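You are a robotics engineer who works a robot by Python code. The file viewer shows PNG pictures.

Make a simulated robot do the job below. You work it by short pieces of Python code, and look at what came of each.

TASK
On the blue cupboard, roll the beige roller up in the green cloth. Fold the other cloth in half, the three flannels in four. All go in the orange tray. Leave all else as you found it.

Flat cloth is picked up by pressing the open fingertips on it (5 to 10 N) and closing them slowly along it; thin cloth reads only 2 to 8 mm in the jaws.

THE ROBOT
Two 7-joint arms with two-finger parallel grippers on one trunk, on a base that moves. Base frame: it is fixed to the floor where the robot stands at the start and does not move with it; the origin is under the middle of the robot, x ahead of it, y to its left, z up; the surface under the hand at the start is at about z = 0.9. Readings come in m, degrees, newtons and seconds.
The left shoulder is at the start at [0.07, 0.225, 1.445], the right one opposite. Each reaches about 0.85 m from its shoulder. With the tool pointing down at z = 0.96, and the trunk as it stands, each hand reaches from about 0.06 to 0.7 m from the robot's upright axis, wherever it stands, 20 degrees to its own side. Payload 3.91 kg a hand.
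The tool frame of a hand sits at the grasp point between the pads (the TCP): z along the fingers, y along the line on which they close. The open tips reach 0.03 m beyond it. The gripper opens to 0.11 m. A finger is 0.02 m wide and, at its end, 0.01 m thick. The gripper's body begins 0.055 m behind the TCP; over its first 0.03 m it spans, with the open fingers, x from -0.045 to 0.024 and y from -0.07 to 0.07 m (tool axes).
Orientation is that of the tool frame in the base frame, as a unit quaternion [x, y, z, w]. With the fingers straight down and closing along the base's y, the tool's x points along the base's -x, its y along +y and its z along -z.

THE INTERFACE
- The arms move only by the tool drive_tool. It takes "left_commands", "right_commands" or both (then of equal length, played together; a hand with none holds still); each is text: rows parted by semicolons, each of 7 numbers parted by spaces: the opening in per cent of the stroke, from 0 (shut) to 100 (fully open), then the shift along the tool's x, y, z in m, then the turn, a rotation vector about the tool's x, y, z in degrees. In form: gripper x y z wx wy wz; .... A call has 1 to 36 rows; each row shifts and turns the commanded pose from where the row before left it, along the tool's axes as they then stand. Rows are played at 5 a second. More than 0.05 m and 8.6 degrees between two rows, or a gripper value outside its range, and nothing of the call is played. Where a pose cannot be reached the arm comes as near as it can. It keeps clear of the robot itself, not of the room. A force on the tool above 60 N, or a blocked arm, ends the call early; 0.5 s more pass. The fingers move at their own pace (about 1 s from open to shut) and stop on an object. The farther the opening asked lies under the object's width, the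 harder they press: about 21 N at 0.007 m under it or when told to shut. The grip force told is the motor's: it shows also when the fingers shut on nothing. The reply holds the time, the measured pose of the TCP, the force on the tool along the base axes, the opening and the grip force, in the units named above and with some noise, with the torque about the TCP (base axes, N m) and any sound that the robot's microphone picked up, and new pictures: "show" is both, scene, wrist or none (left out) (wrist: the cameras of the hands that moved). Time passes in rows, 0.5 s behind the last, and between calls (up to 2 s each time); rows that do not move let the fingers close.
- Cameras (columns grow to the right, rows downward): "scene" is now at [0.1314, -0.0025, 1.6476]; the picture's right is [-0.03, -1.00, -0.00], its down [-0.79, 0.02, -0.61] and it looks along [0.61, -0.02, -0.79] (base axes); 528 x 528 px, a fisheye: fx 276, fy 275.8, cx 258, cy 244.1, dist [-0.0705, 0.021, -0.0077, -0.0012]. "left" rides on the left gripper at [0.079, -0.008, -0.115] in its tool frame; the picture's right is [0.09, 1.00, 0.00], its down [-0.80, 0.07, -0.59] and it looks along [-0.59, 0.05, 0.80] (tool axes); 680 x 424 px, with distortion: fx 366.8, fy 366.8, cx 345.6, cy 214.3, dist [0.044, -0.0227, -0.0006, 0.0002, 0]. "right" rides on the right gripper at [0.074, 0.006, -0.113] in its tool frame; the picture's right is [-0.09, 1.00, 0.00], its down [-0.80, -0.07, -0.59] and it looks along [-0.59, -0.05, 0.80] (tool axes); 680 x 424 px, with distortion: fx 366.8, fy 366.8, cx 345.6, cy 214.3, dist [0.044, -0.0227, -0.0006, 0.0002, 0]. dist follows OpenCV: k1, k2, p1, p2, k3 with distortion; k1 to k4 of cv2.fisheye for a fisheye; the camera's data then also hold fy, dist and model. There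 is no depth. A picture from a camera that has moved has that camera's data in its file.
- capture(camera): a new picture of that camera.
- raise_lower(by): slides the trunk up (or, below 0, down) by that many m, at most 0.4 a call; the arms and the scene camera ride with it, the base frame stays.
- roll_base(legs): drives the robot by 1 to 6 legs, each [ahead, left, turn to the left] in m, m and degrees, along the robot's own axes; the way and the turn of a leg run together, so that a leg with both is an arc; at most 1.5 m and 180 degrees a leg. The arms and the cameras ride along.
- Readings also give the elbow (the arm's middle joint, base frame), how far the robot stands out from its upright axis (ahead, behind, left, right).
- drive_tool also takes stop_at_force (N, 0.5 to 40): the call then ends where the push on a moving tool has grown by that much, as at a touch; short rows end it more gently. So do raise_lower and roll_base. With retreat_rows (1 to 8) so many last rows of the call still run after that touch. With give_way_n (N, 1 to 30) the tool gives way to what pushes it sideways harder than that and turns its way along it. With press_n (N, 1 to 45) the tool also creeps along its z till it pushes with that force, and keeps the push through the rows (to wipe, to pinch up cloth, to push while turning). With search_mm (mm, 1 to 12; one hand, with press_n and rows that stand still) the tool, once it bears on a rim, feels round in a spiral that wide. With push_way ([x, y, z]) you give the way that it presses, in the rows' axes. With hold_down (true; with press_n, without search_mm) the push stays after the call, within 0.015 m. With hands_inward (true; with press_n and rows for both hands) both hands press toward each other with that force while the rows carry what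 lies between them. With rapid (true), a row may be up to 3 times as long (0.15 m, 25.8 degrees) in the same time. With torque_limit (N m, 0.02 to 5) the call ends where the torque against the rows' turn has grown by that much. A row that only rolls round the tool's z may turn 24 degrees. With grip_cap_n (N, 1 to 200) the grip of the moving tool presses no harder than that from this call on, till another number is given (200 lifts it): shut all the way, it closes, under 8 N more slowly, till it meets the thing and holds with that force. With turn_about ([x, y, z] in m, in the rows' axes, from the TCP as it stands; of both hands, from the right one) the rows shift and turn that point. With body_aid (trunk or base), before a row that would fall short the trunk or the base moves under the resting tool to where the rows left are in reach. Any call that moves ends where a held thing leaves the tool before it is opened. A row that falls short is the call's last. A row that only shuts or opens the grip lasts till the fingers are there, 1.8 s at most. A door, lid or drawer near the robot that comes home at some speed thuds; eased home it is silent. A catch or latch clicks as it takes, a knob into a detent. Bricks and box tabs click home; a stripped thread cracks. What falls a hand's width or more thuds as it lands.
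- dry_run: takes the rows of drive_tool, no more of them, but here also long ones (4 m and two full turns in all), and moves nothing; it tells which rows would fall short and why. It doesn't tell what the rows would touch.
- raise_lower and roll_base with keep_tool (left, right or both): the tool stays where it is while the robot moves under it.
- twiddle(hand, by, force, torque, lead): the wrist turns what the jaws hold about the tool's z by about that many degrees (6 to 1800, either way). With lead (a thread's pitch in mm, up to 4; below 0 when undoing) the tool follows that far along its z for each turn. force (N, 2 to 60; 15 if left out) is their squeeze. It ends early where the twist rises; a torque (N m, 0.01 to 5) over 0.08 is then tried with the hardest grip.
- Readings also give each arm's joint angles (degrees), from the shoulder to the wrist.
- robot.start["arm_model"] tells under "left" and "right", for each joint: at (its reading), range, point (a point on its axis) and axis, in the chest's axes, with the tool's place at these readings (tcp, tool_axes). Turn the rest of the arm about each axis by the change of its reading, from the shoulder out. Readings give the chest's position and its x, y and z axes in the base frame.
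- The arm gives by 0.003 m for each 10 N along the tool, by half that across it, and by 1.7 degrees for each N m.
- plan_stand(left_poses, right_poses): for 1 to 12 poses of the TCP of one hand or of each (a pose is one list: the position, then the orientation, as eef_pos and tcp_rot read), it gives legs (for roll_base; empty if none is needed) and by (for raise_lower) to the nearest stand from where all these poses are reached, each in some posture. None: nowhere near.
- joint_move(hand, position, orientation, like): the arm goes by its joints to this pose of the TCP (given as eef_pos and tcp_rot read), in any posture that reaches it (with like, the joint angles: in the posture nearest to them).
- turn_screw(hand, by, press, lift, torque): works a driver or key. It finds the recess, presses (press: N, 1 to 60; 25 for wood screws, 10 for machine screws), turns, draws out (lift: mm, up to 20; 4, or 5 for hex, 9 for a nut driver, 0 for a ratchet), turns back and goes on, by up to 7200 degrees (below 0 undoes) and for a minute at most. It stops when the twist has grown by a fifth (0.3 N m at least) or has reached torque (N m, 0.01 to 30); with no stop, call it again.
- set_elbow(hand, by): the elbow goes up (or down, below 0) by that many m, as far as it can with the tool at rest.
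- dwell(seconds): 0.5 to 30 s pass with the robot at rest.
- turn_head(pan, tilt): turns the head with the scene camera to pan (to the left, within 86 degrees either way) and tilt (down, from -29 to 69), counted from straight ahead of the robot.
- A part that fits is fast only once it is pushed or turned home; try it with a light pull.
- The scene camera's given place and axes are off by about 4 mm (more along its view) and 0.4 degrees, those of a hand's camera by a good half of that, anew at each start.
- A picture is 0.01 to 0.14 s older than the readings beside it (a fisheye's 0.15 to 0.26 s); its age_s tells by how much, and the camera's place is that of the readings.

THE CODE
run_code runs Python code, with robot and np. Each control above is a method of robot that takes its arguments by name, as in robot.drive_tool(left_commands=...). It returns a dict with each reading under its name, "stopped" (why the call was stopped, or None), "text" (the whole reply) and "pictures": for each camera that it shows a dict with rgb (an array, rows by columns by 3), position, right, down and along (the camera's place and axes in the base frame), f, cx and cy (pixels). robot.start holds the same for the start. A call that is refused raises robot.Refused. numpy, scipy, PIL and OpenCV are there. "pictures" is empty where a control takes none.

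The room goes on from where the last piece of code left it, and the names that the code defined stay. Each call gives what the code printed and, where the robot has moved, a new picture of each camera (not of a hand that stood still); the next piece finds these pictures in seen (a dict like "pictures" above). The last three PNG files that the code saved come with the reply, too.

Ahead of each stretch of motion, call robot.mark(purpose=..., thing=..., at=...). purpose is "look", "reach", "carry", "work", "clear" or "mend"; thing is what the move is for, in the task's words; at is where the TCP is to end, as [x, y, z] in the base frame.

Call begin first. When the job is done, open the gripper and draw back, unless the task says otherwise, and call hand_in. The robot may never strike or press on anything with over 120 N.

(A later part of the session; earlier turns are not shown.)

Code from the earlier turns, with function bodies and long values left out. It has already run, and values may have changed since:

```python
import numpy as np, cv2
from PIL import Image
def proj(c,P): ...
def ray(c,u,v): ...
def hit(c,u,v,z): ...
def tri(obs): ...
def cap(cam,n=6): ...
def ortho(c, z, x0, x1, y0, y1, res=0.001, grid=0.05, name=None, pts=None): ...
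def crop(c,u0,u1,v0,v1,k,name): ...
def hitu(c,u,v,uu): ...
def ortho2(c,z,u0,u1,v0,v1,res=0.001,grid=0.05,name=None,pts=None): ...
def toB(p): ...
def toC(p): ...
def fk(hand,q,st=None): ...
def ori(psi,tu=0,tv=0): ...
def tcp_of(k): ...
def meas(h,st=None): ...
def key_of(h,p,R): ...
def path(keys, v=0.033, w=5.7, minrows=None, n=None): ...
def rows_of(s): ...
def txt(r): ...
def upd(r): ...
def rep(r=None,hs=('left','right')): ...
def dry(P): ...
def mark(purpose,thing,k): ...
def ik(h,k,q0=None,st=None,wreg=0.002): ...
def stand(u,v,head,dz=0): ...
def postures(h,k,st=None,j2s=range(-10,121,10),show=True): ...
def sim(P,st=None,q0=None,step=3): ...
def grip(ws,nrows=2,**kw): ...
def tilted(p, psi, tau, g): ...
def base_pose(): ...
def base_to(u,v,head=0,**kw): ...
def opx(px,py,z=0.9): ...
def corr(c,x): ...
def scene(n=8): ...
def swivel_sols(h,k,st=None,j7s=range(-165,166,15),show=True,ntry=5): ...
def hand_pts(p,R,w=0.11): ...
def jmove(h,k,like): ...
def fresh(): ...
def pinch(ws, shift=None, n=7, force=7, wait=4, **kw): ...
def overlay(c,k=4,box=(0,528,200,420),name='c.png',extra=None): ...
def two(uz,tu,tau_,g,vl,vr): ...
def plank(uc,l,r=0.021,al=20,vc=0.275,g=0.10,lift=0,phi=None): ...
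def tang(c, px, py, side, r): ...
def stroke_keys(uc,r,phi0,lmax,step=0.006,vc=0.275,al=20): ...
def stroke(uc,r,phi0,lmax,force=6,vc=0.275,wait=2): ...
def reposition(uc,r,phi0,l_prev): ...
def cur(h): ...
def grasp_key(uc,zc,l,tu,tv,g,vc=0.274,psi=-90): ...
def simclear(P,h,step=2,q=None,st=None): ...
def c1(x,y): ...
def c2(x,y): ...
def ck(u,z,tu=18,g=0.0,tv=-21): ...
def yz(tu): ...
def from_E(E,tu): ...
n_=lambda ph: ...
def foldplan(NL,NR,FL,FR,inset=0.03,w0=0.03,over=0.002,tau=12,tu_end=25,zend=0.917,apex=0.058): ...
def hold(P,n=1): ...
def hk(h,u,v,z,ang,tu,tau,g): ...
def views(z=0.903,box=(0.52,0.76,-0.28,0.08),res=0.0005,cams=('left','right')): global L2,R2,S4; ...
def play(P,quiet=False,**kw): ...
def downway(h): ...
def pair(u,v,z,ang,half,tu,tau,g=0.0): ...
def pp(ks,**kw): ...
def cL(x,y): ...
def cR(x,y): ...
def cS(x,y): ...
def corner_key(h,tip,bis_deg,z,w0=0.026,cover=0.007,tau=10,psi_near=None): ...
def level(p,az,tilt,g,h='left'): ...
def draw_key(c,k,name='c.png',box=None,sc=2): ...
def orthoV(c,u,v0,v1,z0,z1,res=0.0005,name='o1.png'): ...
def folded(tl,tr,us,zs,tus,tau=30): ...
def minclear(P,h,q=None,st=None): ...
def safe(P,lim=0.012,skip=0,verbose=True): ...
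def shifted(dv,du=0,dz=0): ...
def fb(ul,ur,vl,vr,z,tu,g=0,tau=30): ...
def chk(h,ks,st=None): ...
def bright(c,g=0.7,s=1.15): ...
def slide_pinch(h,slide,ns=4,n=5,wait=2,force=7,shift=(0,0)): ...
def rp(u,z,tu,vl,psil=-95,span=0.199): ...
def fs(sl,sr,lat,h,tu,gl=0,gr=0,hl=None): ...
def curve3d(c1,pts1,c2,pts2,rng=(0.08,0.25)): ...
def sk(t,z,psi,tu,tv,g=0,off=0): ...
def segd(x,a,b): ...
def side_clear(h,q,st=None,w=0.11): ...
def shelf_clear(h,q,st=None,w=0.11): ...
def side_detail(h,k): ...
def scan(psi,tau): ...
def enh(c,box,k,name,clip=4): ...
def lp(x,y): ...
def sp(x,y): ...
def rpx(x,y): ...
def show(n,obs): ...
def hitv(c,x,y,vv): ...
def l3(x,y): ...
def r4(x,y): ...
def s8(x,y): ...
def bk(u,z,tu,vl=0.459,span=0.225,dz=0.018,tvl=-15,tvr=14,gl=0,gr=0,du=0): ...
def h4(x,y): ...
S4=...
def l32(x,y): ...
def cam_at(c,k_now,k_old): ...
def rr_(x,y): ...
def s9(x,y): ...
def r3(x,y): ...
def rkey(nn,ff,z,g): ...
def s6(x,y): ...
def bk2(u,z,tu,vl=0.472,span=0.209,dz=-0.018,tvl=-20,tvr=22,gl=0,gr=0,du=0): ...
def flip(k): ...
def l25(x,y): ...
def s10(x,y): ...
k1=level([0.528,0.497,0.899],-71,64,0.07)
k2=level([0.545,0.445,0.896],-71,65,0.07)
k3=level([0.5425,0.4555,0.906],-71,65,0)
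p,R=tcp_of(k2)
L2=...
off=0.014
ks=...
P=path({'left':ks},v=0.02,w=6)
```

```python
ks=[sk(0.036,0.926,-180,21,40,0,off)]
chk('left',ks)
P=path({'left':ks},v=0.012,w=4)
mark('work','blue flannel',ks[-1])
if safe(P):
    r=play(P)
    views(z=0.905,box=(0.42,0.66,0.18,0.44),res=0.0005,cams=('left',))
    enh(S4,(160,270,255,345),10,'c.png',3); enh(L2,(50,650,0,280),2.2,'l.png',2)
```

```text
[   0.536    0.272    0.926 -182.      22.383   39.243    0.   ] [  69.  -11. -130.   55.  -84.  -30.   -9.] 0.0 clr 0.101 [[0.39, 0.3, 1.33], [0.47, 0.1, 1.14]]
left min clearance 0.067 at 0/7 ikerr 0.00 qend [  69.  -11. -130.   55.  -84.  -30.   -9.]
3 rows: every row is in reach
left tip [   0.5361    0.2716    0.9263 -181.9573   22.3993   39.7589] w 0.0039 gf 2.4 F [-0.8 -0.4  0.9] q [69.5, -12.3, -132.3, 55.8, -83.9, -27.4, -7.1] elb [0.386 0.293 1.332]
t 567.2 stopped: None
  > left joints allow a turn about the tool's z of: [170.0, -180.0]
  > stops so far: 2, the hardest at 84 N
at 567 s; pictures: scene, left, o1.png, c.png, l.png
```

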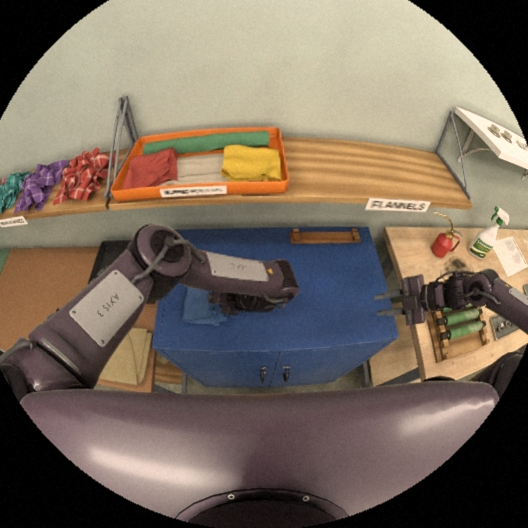

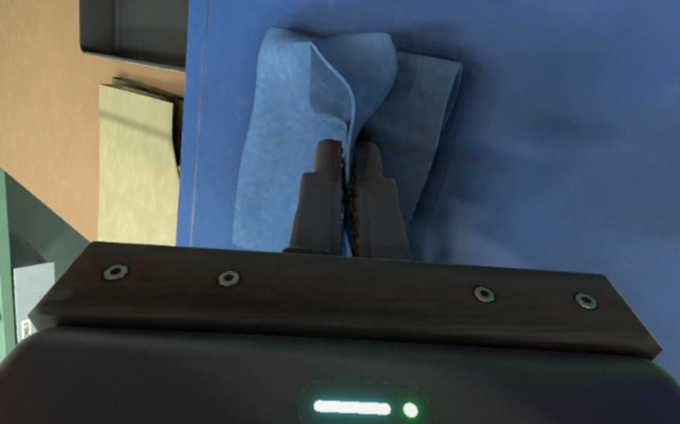

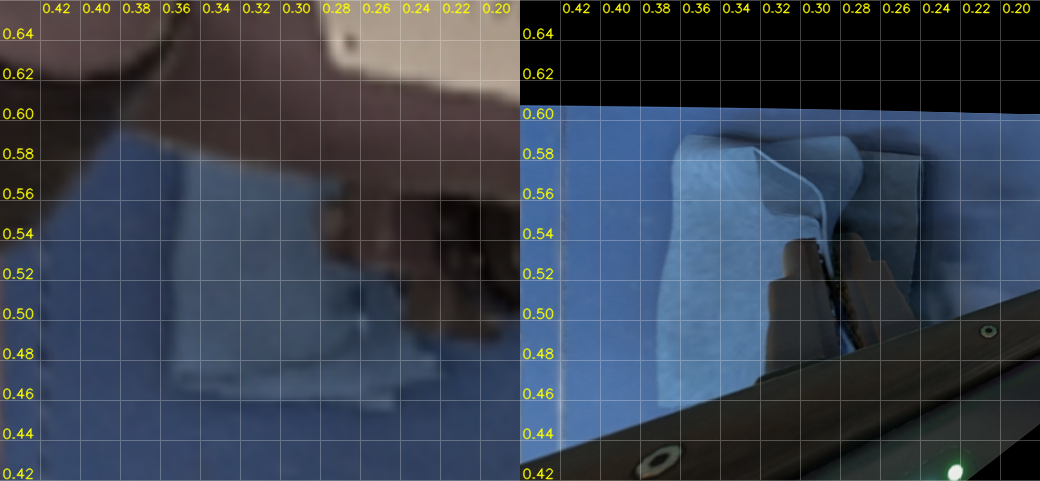

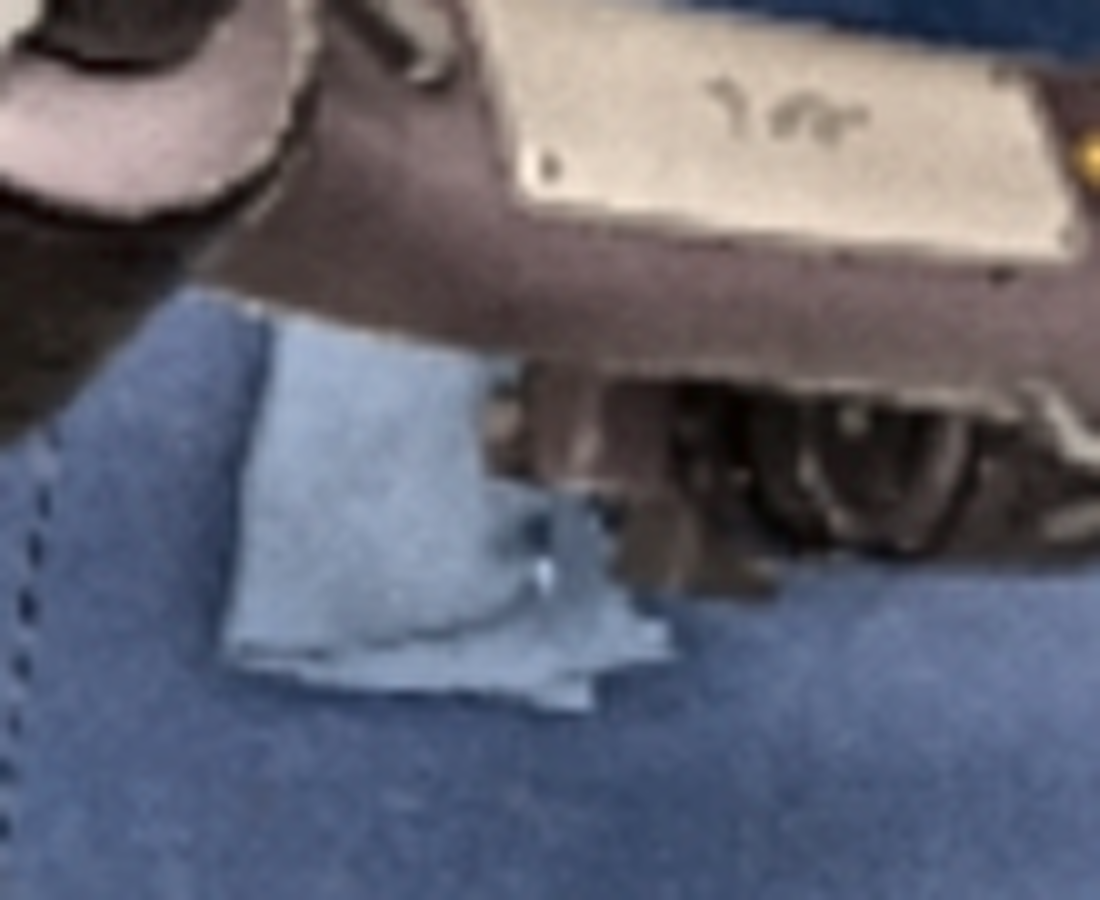

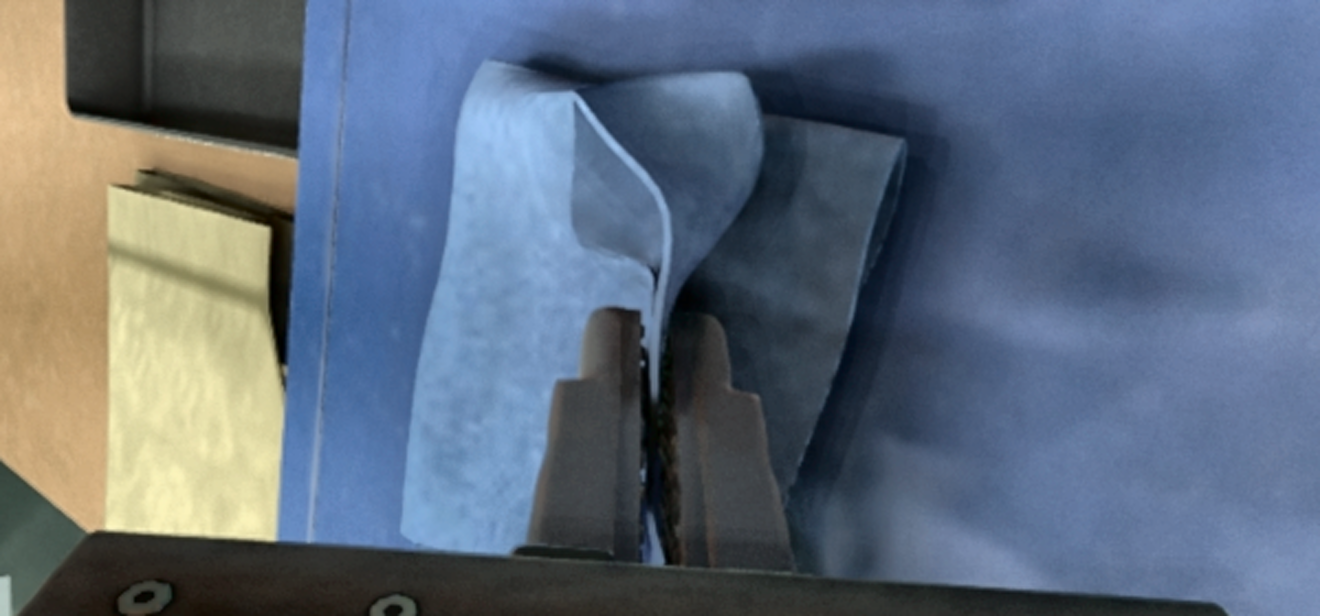

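```python
mark('clear','blue flannel',sk(0.11,0.985,-180,26,-6,0.043,0.005))
r=grip({'left':0.024},nrows=3,quiet=True)
ks=[sk(0.012,0.946,-180,21,35,0.026,off-0.006),sk(0.004,0.98,-180,22,26,0.03,off-0.012),sk(0.05,1.0,-180,24,8,0.04,0.0),sk(0.108,0.985,-180,26,-6,0.043,0.0)]
P=path({'left':ks},v=[0.014,0.02,0.028,0.028],w=6)
if safe(P):
    r=play(P)
    views(z=0.908,box=(0.42,0.66,0.18,0.44),res=0.0005,cams=('left',))
    enh(S4,(160,270,255,345),10,'c.png',3); enh(L2,(150,650,0,280),2.6,'l.png',2)
```

```text
left min clearance 0.066 at 14/21 ikerr 0.00 qend [  93.   50. -136.  111.  -24.  -28.  -45.]
10 rows: every row is in reach
left tip [   0.5244    0.3457    0.9852 -182.1399   26.084    -7.1449] w 0.0428 gf 0.1 F [-2.9 -0.7 -0.1] q [85.0, 54.5, -126.0, 111.3, -27.6, -30.8, -50.4] elb [0.303 0.606 1.419]
t 572.1 stopped: None
  > left joints allow a turn about the tool's z of: [130.0, -240.0]
  > stops so far: 2, the hardest at 84 N
at 572 s; pictures: scene, left, o1.png, c.png, l.png
```

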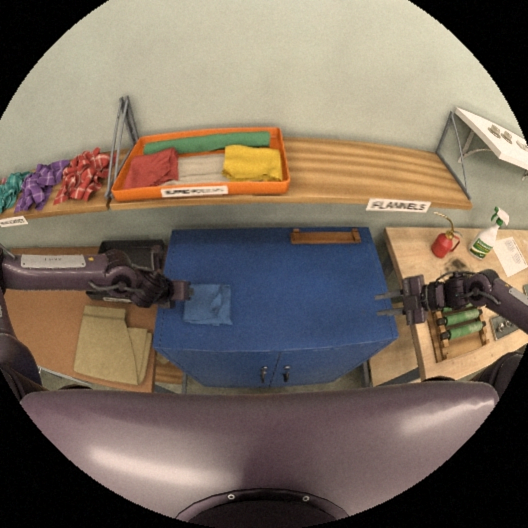

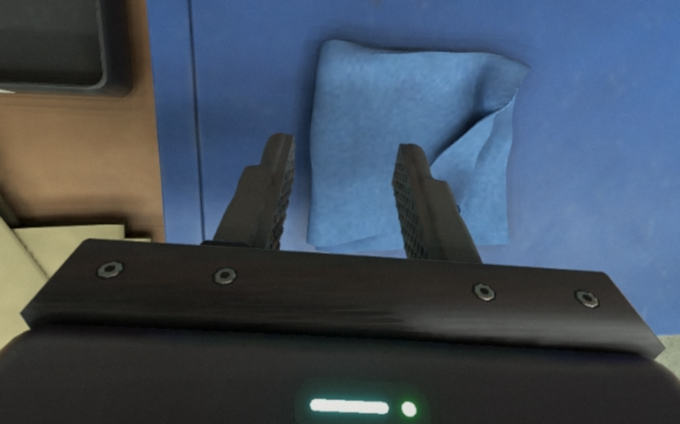

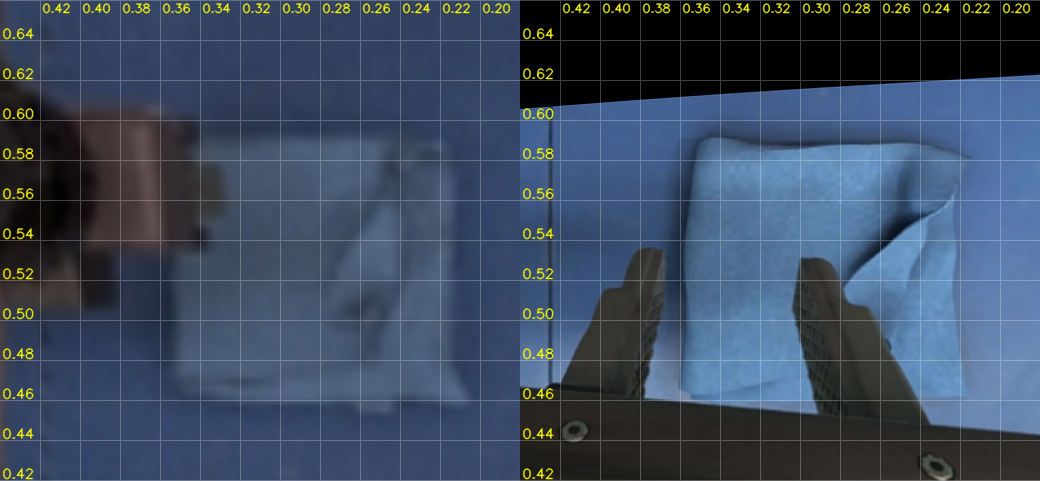

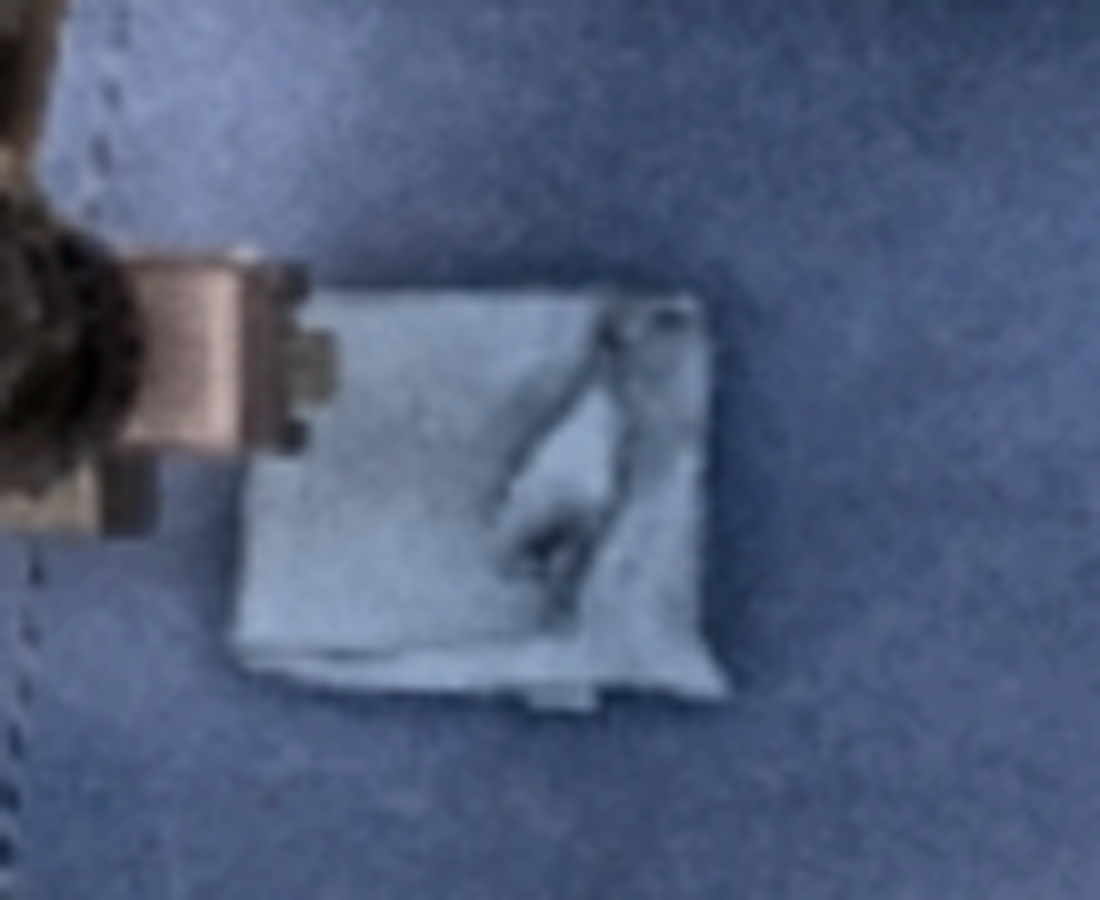

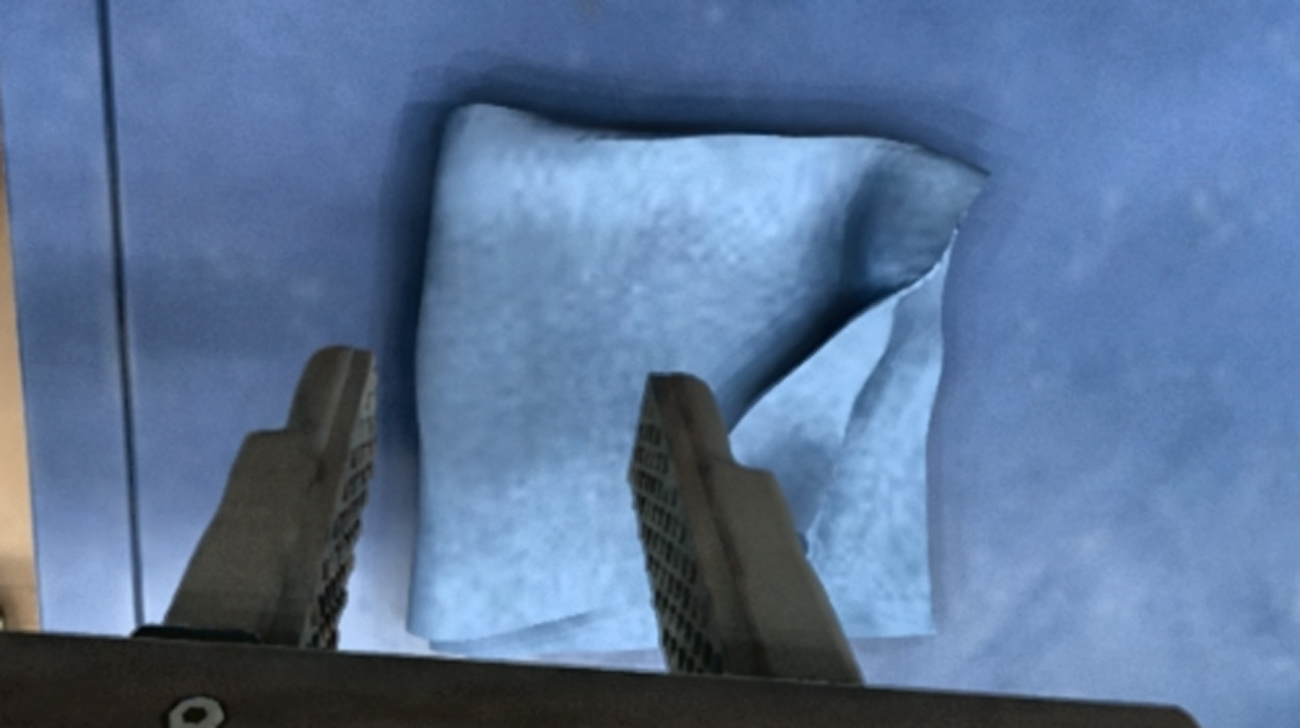

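```python
k1=[0.531,0.3425,0.945,-181,26,-6,0.043]; k2=[0.533,0.3415,0.913,-181,26,-6,0.043]
P=path({'left':[k1,k2]},v=[0.025,0.016])
mark('reach','blue flannel',k2)
if safe(P):
    r=play(P,quiet=True)
    La=cap('left',2)
    r=pinch({'left':0},shift={'left':[0,-0.007]},n=8,wait=3,force=7,push_way=downway('left'))
    L2=cap('left',3); enh(La,(150,650,0,280),2.6,'c.png',2); enh(L2,(150,650,0,280),2.6,'l.png',2)
```

```text
left min clearance 0.082 at 0/9 ikerr 0.00 qend [  76.   45. -127.   98.  -19.  -30.  -52.]
4 rows: every row is in reach
left tip [   0.5339    0.3342    0.9066 -180.7282   26.1992   -6.2429] w 0.0131 gf 19.4 F [-1.4  1.6  8.2] q [71.7, 45.8, -123.2, 97.4, -18.7, -31.2, -54.0] elb [0.325 0.574 1.366]
t 577.1 stopped: None
  > left joints allow a turn about the tool's z of: [130.0, -350.0]
  > stops so far: 2, the hardest at 84 N
at 577 s; pictures: scene, left, c.png, l.png
```

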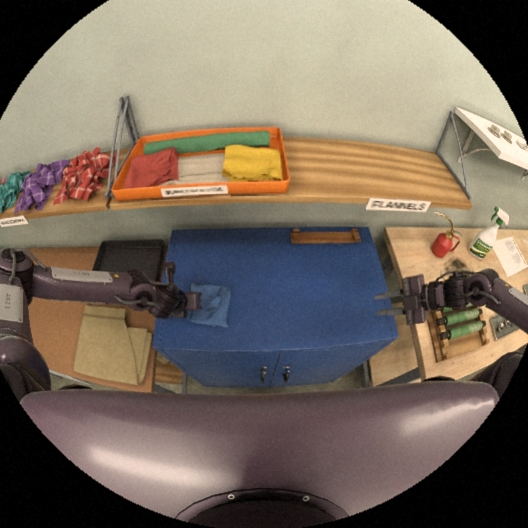

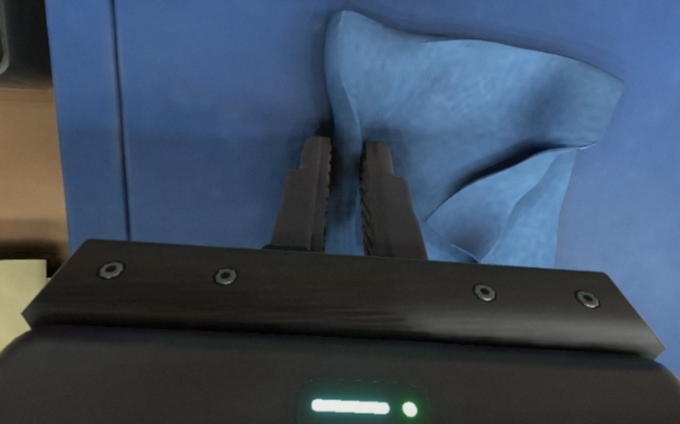

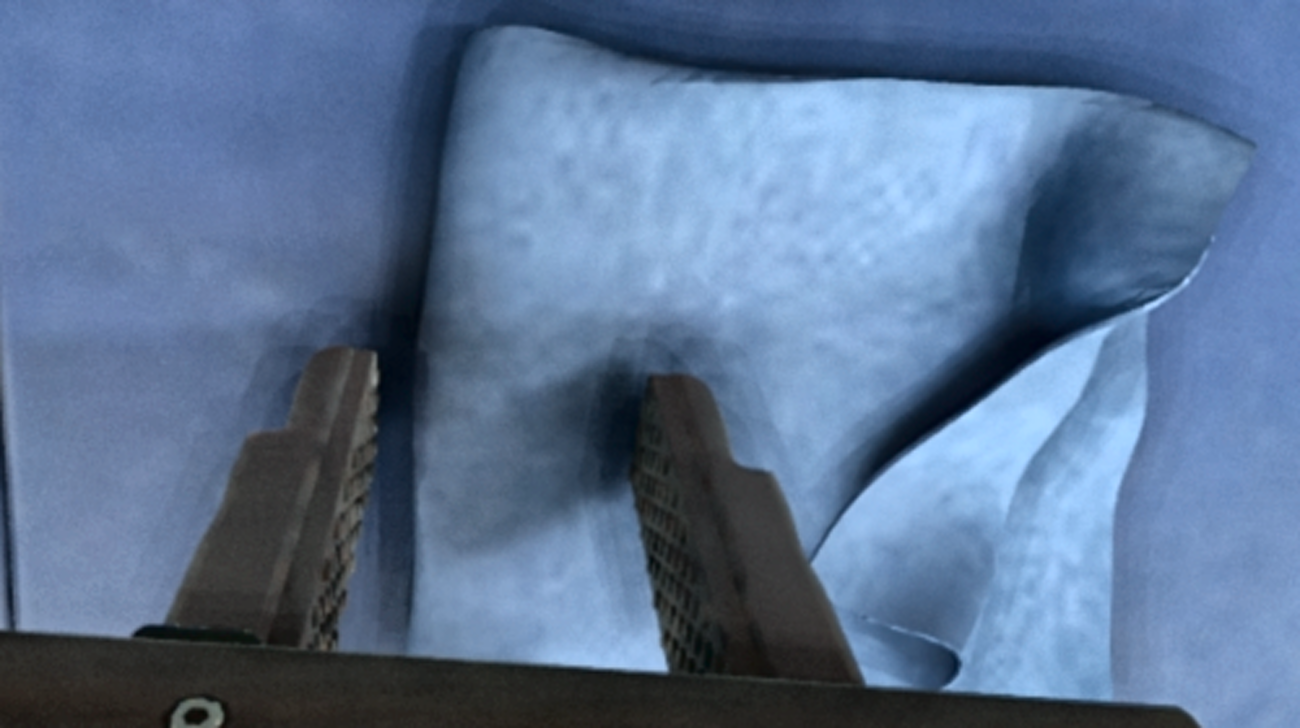

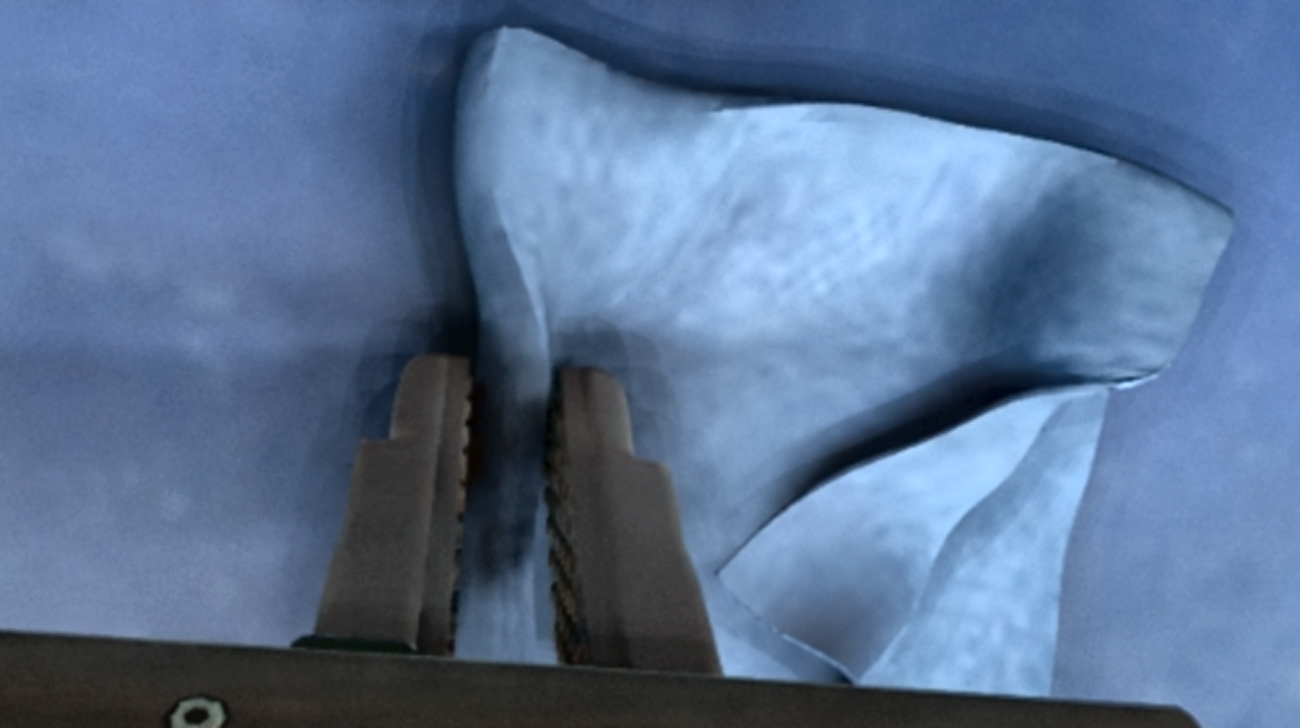

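```python
ks=[[0.53,0.322,0.96,-181,25,-6,0],[0.505,0.30,1.05,-181,23,-6,0],[0.47,0.28,1.17,-181,22,-6,0]]
P=path({'left':ks},v=[0.02,0.028,0.03])
mark('carry','blue flannel',[0.685,0.31,1.295,-180,26,-6,0])
if safe(P,skip=1):
    r=play(P)
    for i in range(4): robot.capture(camera='scene')
    S=scene(6); enh(S,(150,250,235,335),10,'c.png',3)
    L2=cap('left',3); enh(L2,(150,550,0,280),3,'l.png',2.5)
    R2=cap('right',4); enh(R2,(230,430,150,290),6,'r.png',2.5)
```

```text
left min clearance 0.053 at 15/23 ikerr 0.00 qend [ 102.   51. -103.  133.  -73.  -18.  -11.]
11 rows: every row is in reach
left tip [   0.4709    0.2791    1.1711 -180.9024   21.5583   -5.574 ] w 0.0119 gf 16.7 F [-2.2 -1.5 -0.8] q [102.2, 50.3, -102.1, 133.6, -74.0, -16.9, -9.5] elb [0.321 0.59  1.485]
t 579.8 stopped: None
  > left joints allow a turn about the tool's z of: [160.0, -180.0]
  > stops so far: 2, the hardest at 84 N
at 582 s; pictures: scene, left, c.png, l.png, r.png
```

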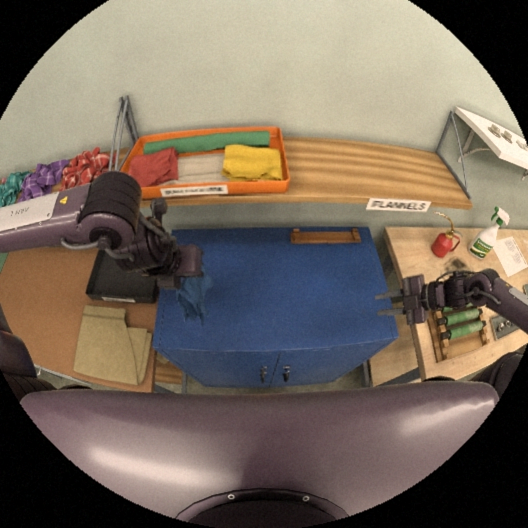

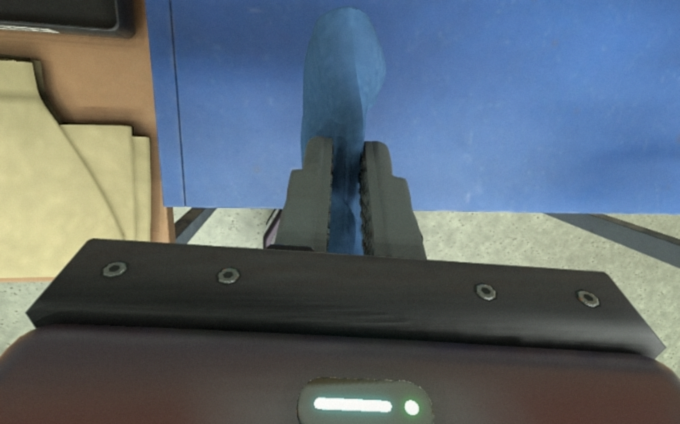

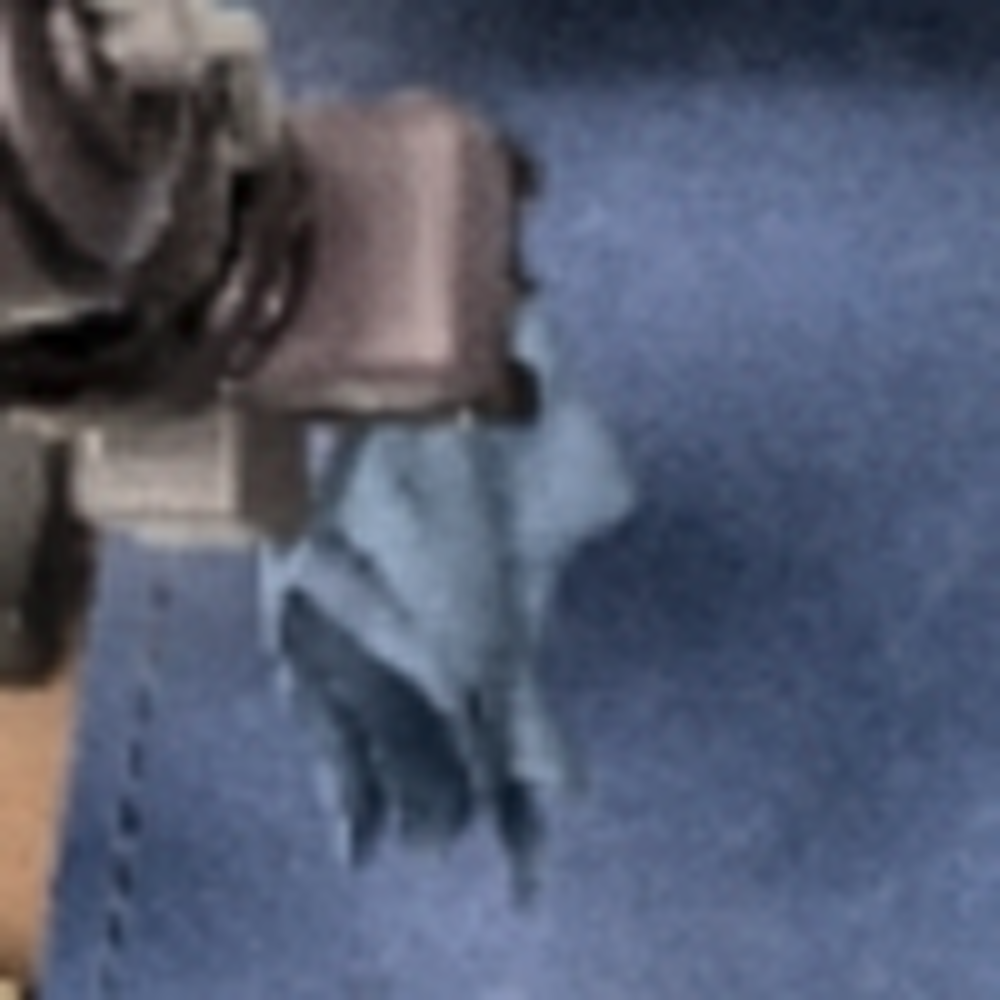

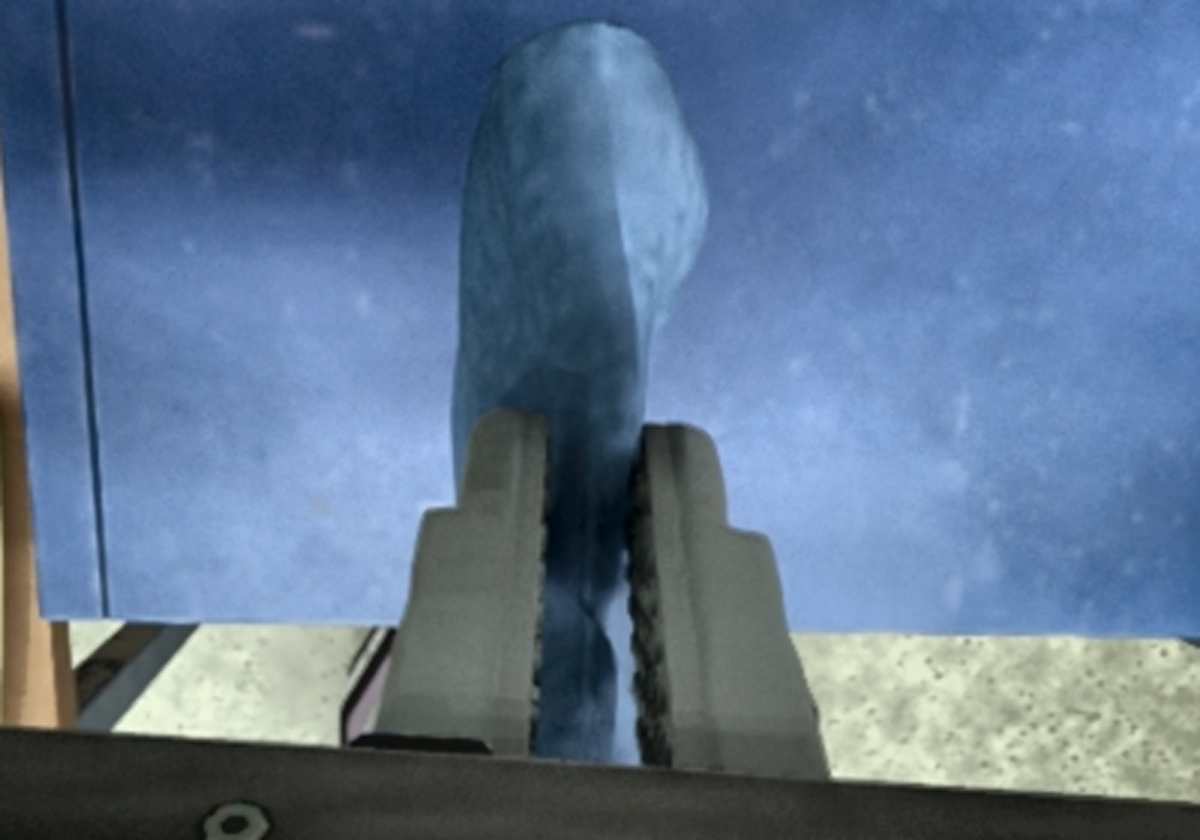

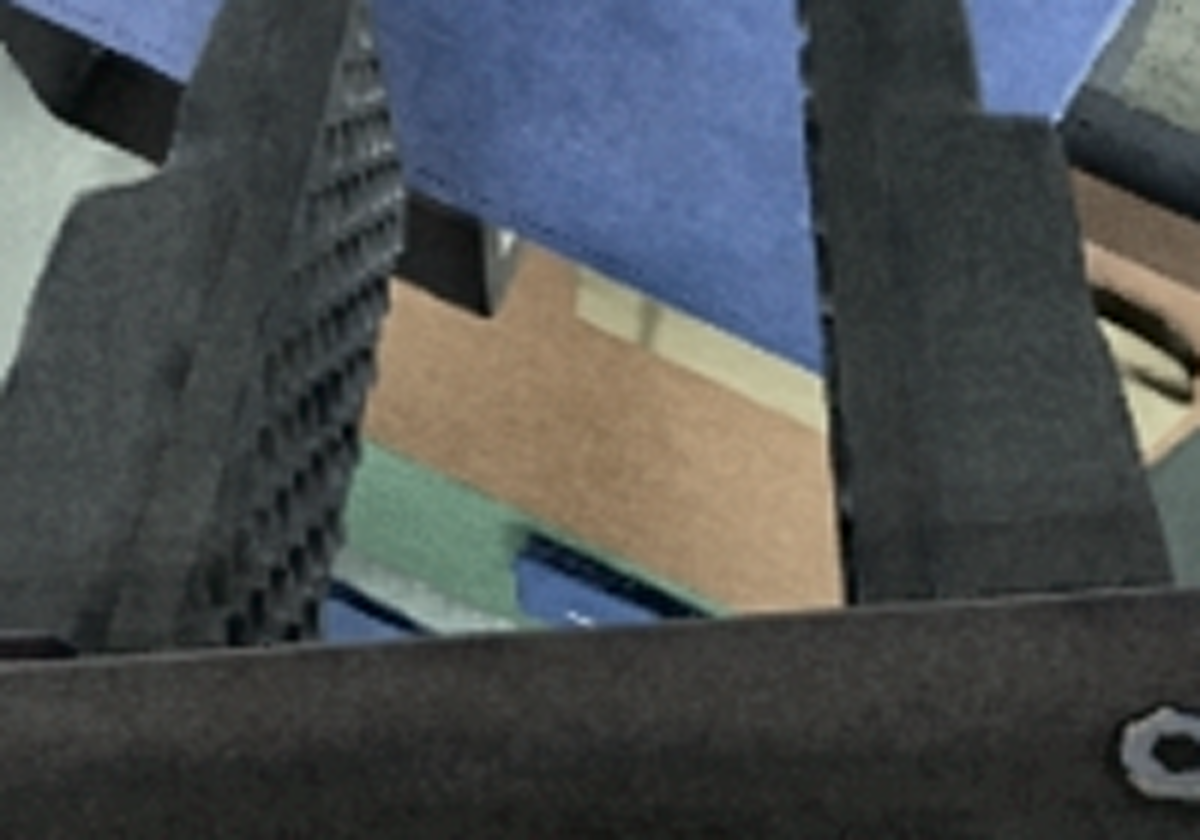

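```python
def s10(x,y): return (150+x/10-0.5,235+y/10-0.5)
for nm,px in(('c1',(355,862)),('c2',(430,845)),('c3',(522,905)),('c4',(585,790)),('far',(635,495)),('fold near',(285,590))):
    print(nm,[toC(hit(S,*s10(*px),z)).round(3).tolist() for z in(1.04,1.06,1.15)])
S5=scene(12)
im=ortho2(bright(S5),1.285,0.58,0.84,0.05,0.47,0.0004,0.02); Image.fromarray(im).save('o1.png')
```

```text
c1 [[0.415, 0.308, 1.04], [0.407, 0.302, 1.06], [0.372, 0.277, 1.15]]
c2 [[0.42, 0.289, 1.04], [0.412, 0.284, 1.06], [0.376, 0.262, 1.15]]
c3 [[0.405, 0.266, 1.04], [0.397, 0.261, 1.06], [0.364, 0.243, 1.15]]
c4 [[0.435, 0.252, 1.04], [0.427, 0.248, 1.06], [0.389, 0.232, 1.15]]
far [[0.517, 0.244, 1.04], [0.506, 0.241, 1.06], [0.456, 0.225, 1.15]]
fold near [[0.489, 0.333, 1.04], [0.478, 0.327, 1.06], [0.432, 0.298, 1.15]]
at 582 s; pictures: o1.png
```

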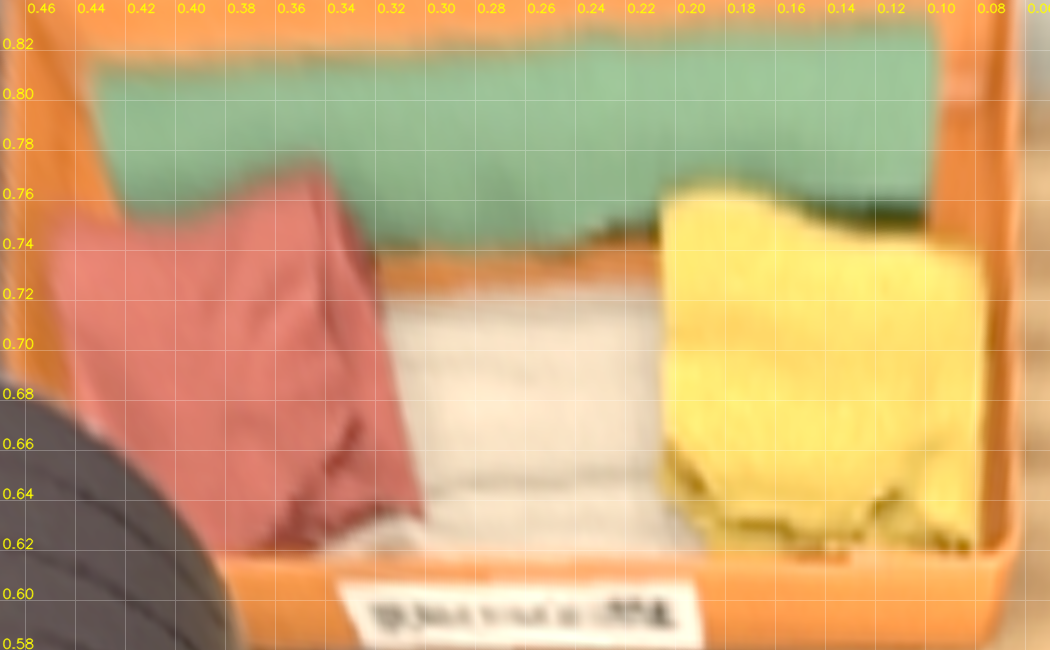

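```python
ks=[[0.472,0.265,1.31,-181,29,-8,0],[0.505,0.235,1.44,-181,40,-12,0],[0.595,0.185,1.465,-181,36,-12,0],[0.681,0.139,1.445,-181,29,-10,0]]
ks2=[[0.681,0.141,1.42,-181,28,-10,0],[0.681,0.174,1.404,-181,27,-10,0],[0.681,0.219,1.379,-181,26,-10,0],[0.681,0.264,1.342,-181,26,-10,0],[0.681,0.299,1.308,-181,26,-10,0],[0.681,0.306,1.299,-181,26,-10,0]]
chk('left',ks+ks2)
P=path({'left':ks},v=0.03)
if safe(P):
    r=play(P)
    for i in range(6): robot.capture(camera='scene')
    S=scene(6); enh(S,(170,330,90,210),7,'c.png',2)
    L2=cap('left',3); enh(L2,(100,600,0,280),2.5,'l.png',2)
```

```text
[   0.472    0.265    1.31  -181.      29.      -8.       0.   ] [118.  50. -89. 137. -83.   1.  -2.] 0.0 clr 0.122 [[0.3, 0.59, 1.54], [0.33, 0.3, 1.56]]
[   0.505    0.235    1.44  -181.      40.     -12.       0.   ] [132.  45. -84. 128. -84.   6.  -4.] 0.0 clr 0.193 [[0.28, 0.57, 1.6], [0.31, 0.29, 1.65]]
[   0.595    0.185    1.465 -181.      36.     -12.       0.   ] [130.  29. -90. 100. -80.   7. -16.] 0.0 clr 0.194 [[0.33, 0.5, 1.62], [0.42, 0.24, 1.69]]
[   0.681    0.139    1.445 -181.      29.     -10.       0.   ] [126.  10. -99.  66. -78.  14. -31.] 0.0 clr 0.176 [[0.36, 0.4, 1.62], [0.53, 0.18, 1.69]]
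[   0.681    0.141    1.42  -181.      28.     -10.       0.   ] [124.  11. -99.  69. -76.  13. -29.] 0.0 clr 0.151 [[0.37, 0.41, 1.61], [0.53, 0.18, 1.67]]
[   0.681    0.174    1.404 -181.      27.     -10.       0.   ] [123.  17. -99.  74. -76.  12. -31.] 0.0 clr 0.135 [[0.37, 0.44, 1.6], [0.54, 0.21, 1.66]]
[   0.681    0.219    1.379 -181.      26.     -10.       0.   ] [ 121.   24. -101.   79.  -74.   11.  -33.] 0.0 clr 0.11 [[0.36, 0.48, 1.59], [0.54, 0.26, 1.63]]
[   0.681    0.264    1.342 -181.      26.     -10.       0.   ] [ 118.   33. -102.   85.  -71.    8.  -35.] 0.0 clr 0.073 [[0.35, 0.52, 1.57], [0.54, 0.31, 1.6]]
[   0.681    0.299    1.308 -181.      26.     -10.       0.   ] [ 116.   39. -104.   89.  -68.    6.  -38.] 0.0 clr 0.039 [[0.34, 0.54, 1.55], [0.55, 0.34, 1.57]]
[   0.681    0.306    1.299 -181.      26.     -10.       0.   ] [ 115.   40. -105.   89.  -67.    5.  -39.] 0.0 clr 0.03 [[0.34, 0.55, 1.54], [0.55, 0.35, 1.56]]
left min clearance 0.097 at 0/35 ikerr 0.00 qend [125.  10. -97.  66. -78.  13. -31.]
17 rows: every row is in reach
left tip [   0.6799    0.1369    1.4449 -181.4931   29.0876  -10.2815] w 0.0119 gf 16.2 F [-1.6  0.1 -2.2] q [132.9, 10.0, -108.7, 71.8, -69.0, 22.2, -24.4] elb [0.342 0.405 1.644]
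t 585.5 stopped: None
  > left joints allow a turn about the tool's z of: [170.0, -200.0]
  > stops so far: 2, the hardest at 84 N
at 586 s; pictures: scene, left, c.png, l.png
```

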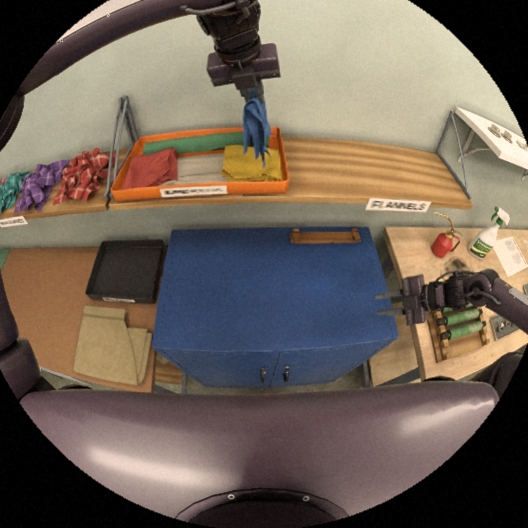

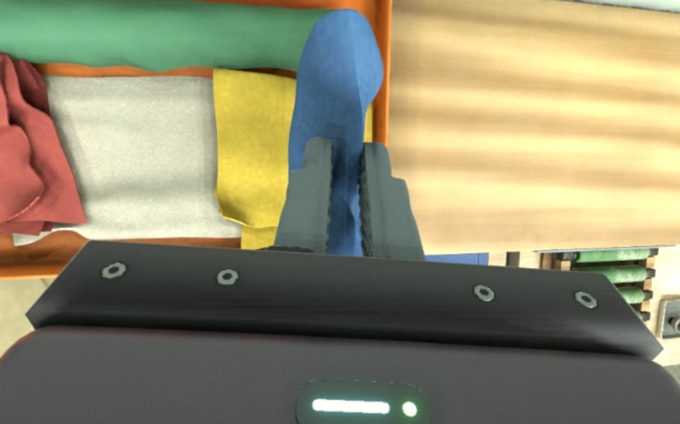

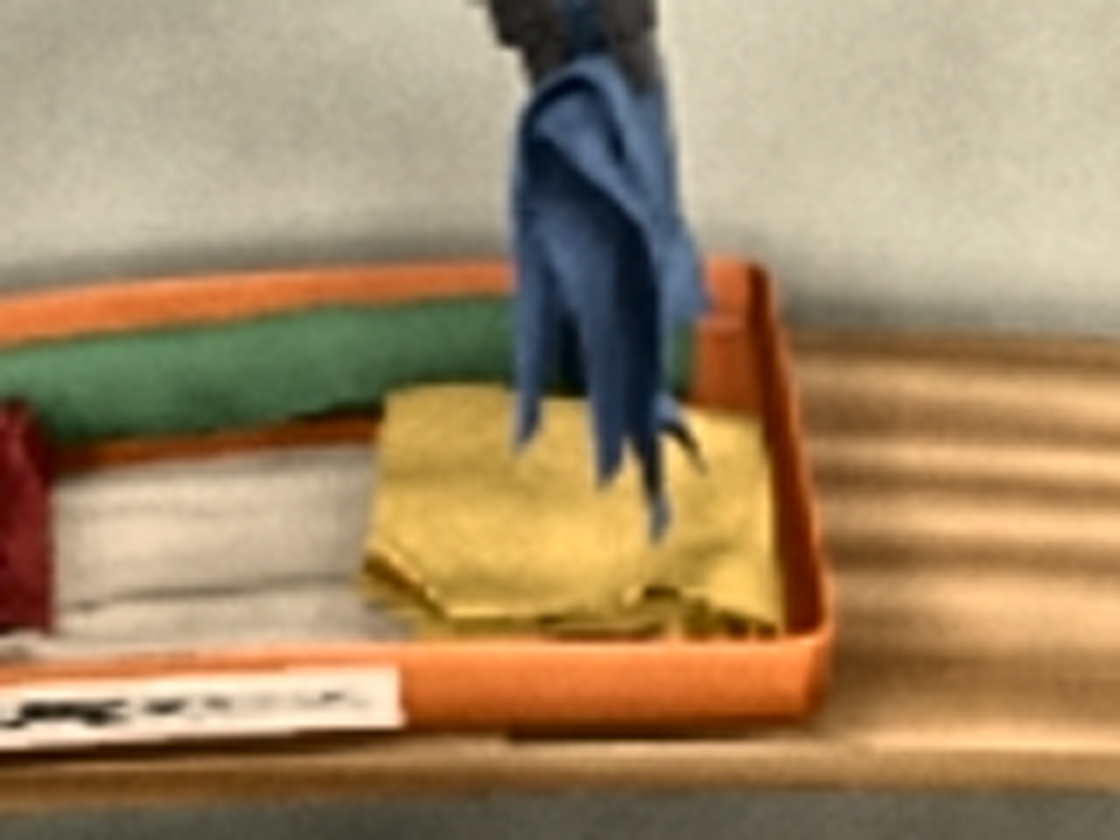

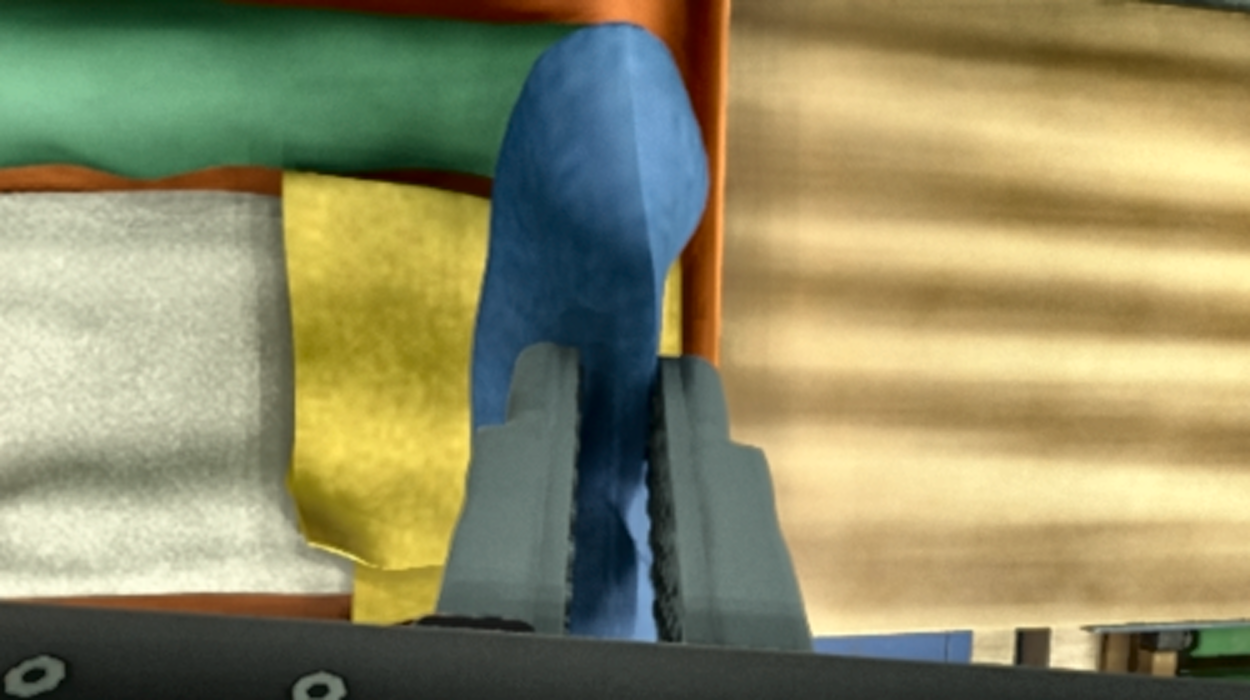

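```python
import inspect
print(ks2)
print(cur('left'))
```

```text
[[0.681, 0.141, 1.42, -181, 28, -10, 0], [0.681, 0.174, 1.404, -181, 27, -10, 0], [0.681, 0.219, 1.379, -181, 26, -10, 0], [0.681, 0.264, 1.342, -181, 26, -10, 0], [0.681, 0.299, 1.308, -181, 26, -10, 0], [0.681, 0.306, 1.299, -181, 26, -10, 0]]
[   0.6799    0.1369    1.4449 -181.4931   29.0876  -10.2815    0.    ]
at 586 s; pictures: none, as the robot has not moved
```

```python
cs=scene(); cl_=cap('left'); cr_=cap('right')
Image.fromarray(cv2.resize(cs['rgb'],None,fx=2,fy=2,interpolation=cv2.INTER_CUBIC)).save('s.png')
Image.fromarray(cv2.resize(cl_['rgb'],None,fx=1.5,fy=1.5,interpolation=cv2.INTER_CUBIC)).save('l.png')
Image.fromarray(cv2.resize(cr_['rgb'],None,fx=1.5,fy=1.5,interpolation=cv2.INTER_CUBIC)).save('r.png')
```

```text
at 586 s; pictures: s.png, l.png, r.png
```

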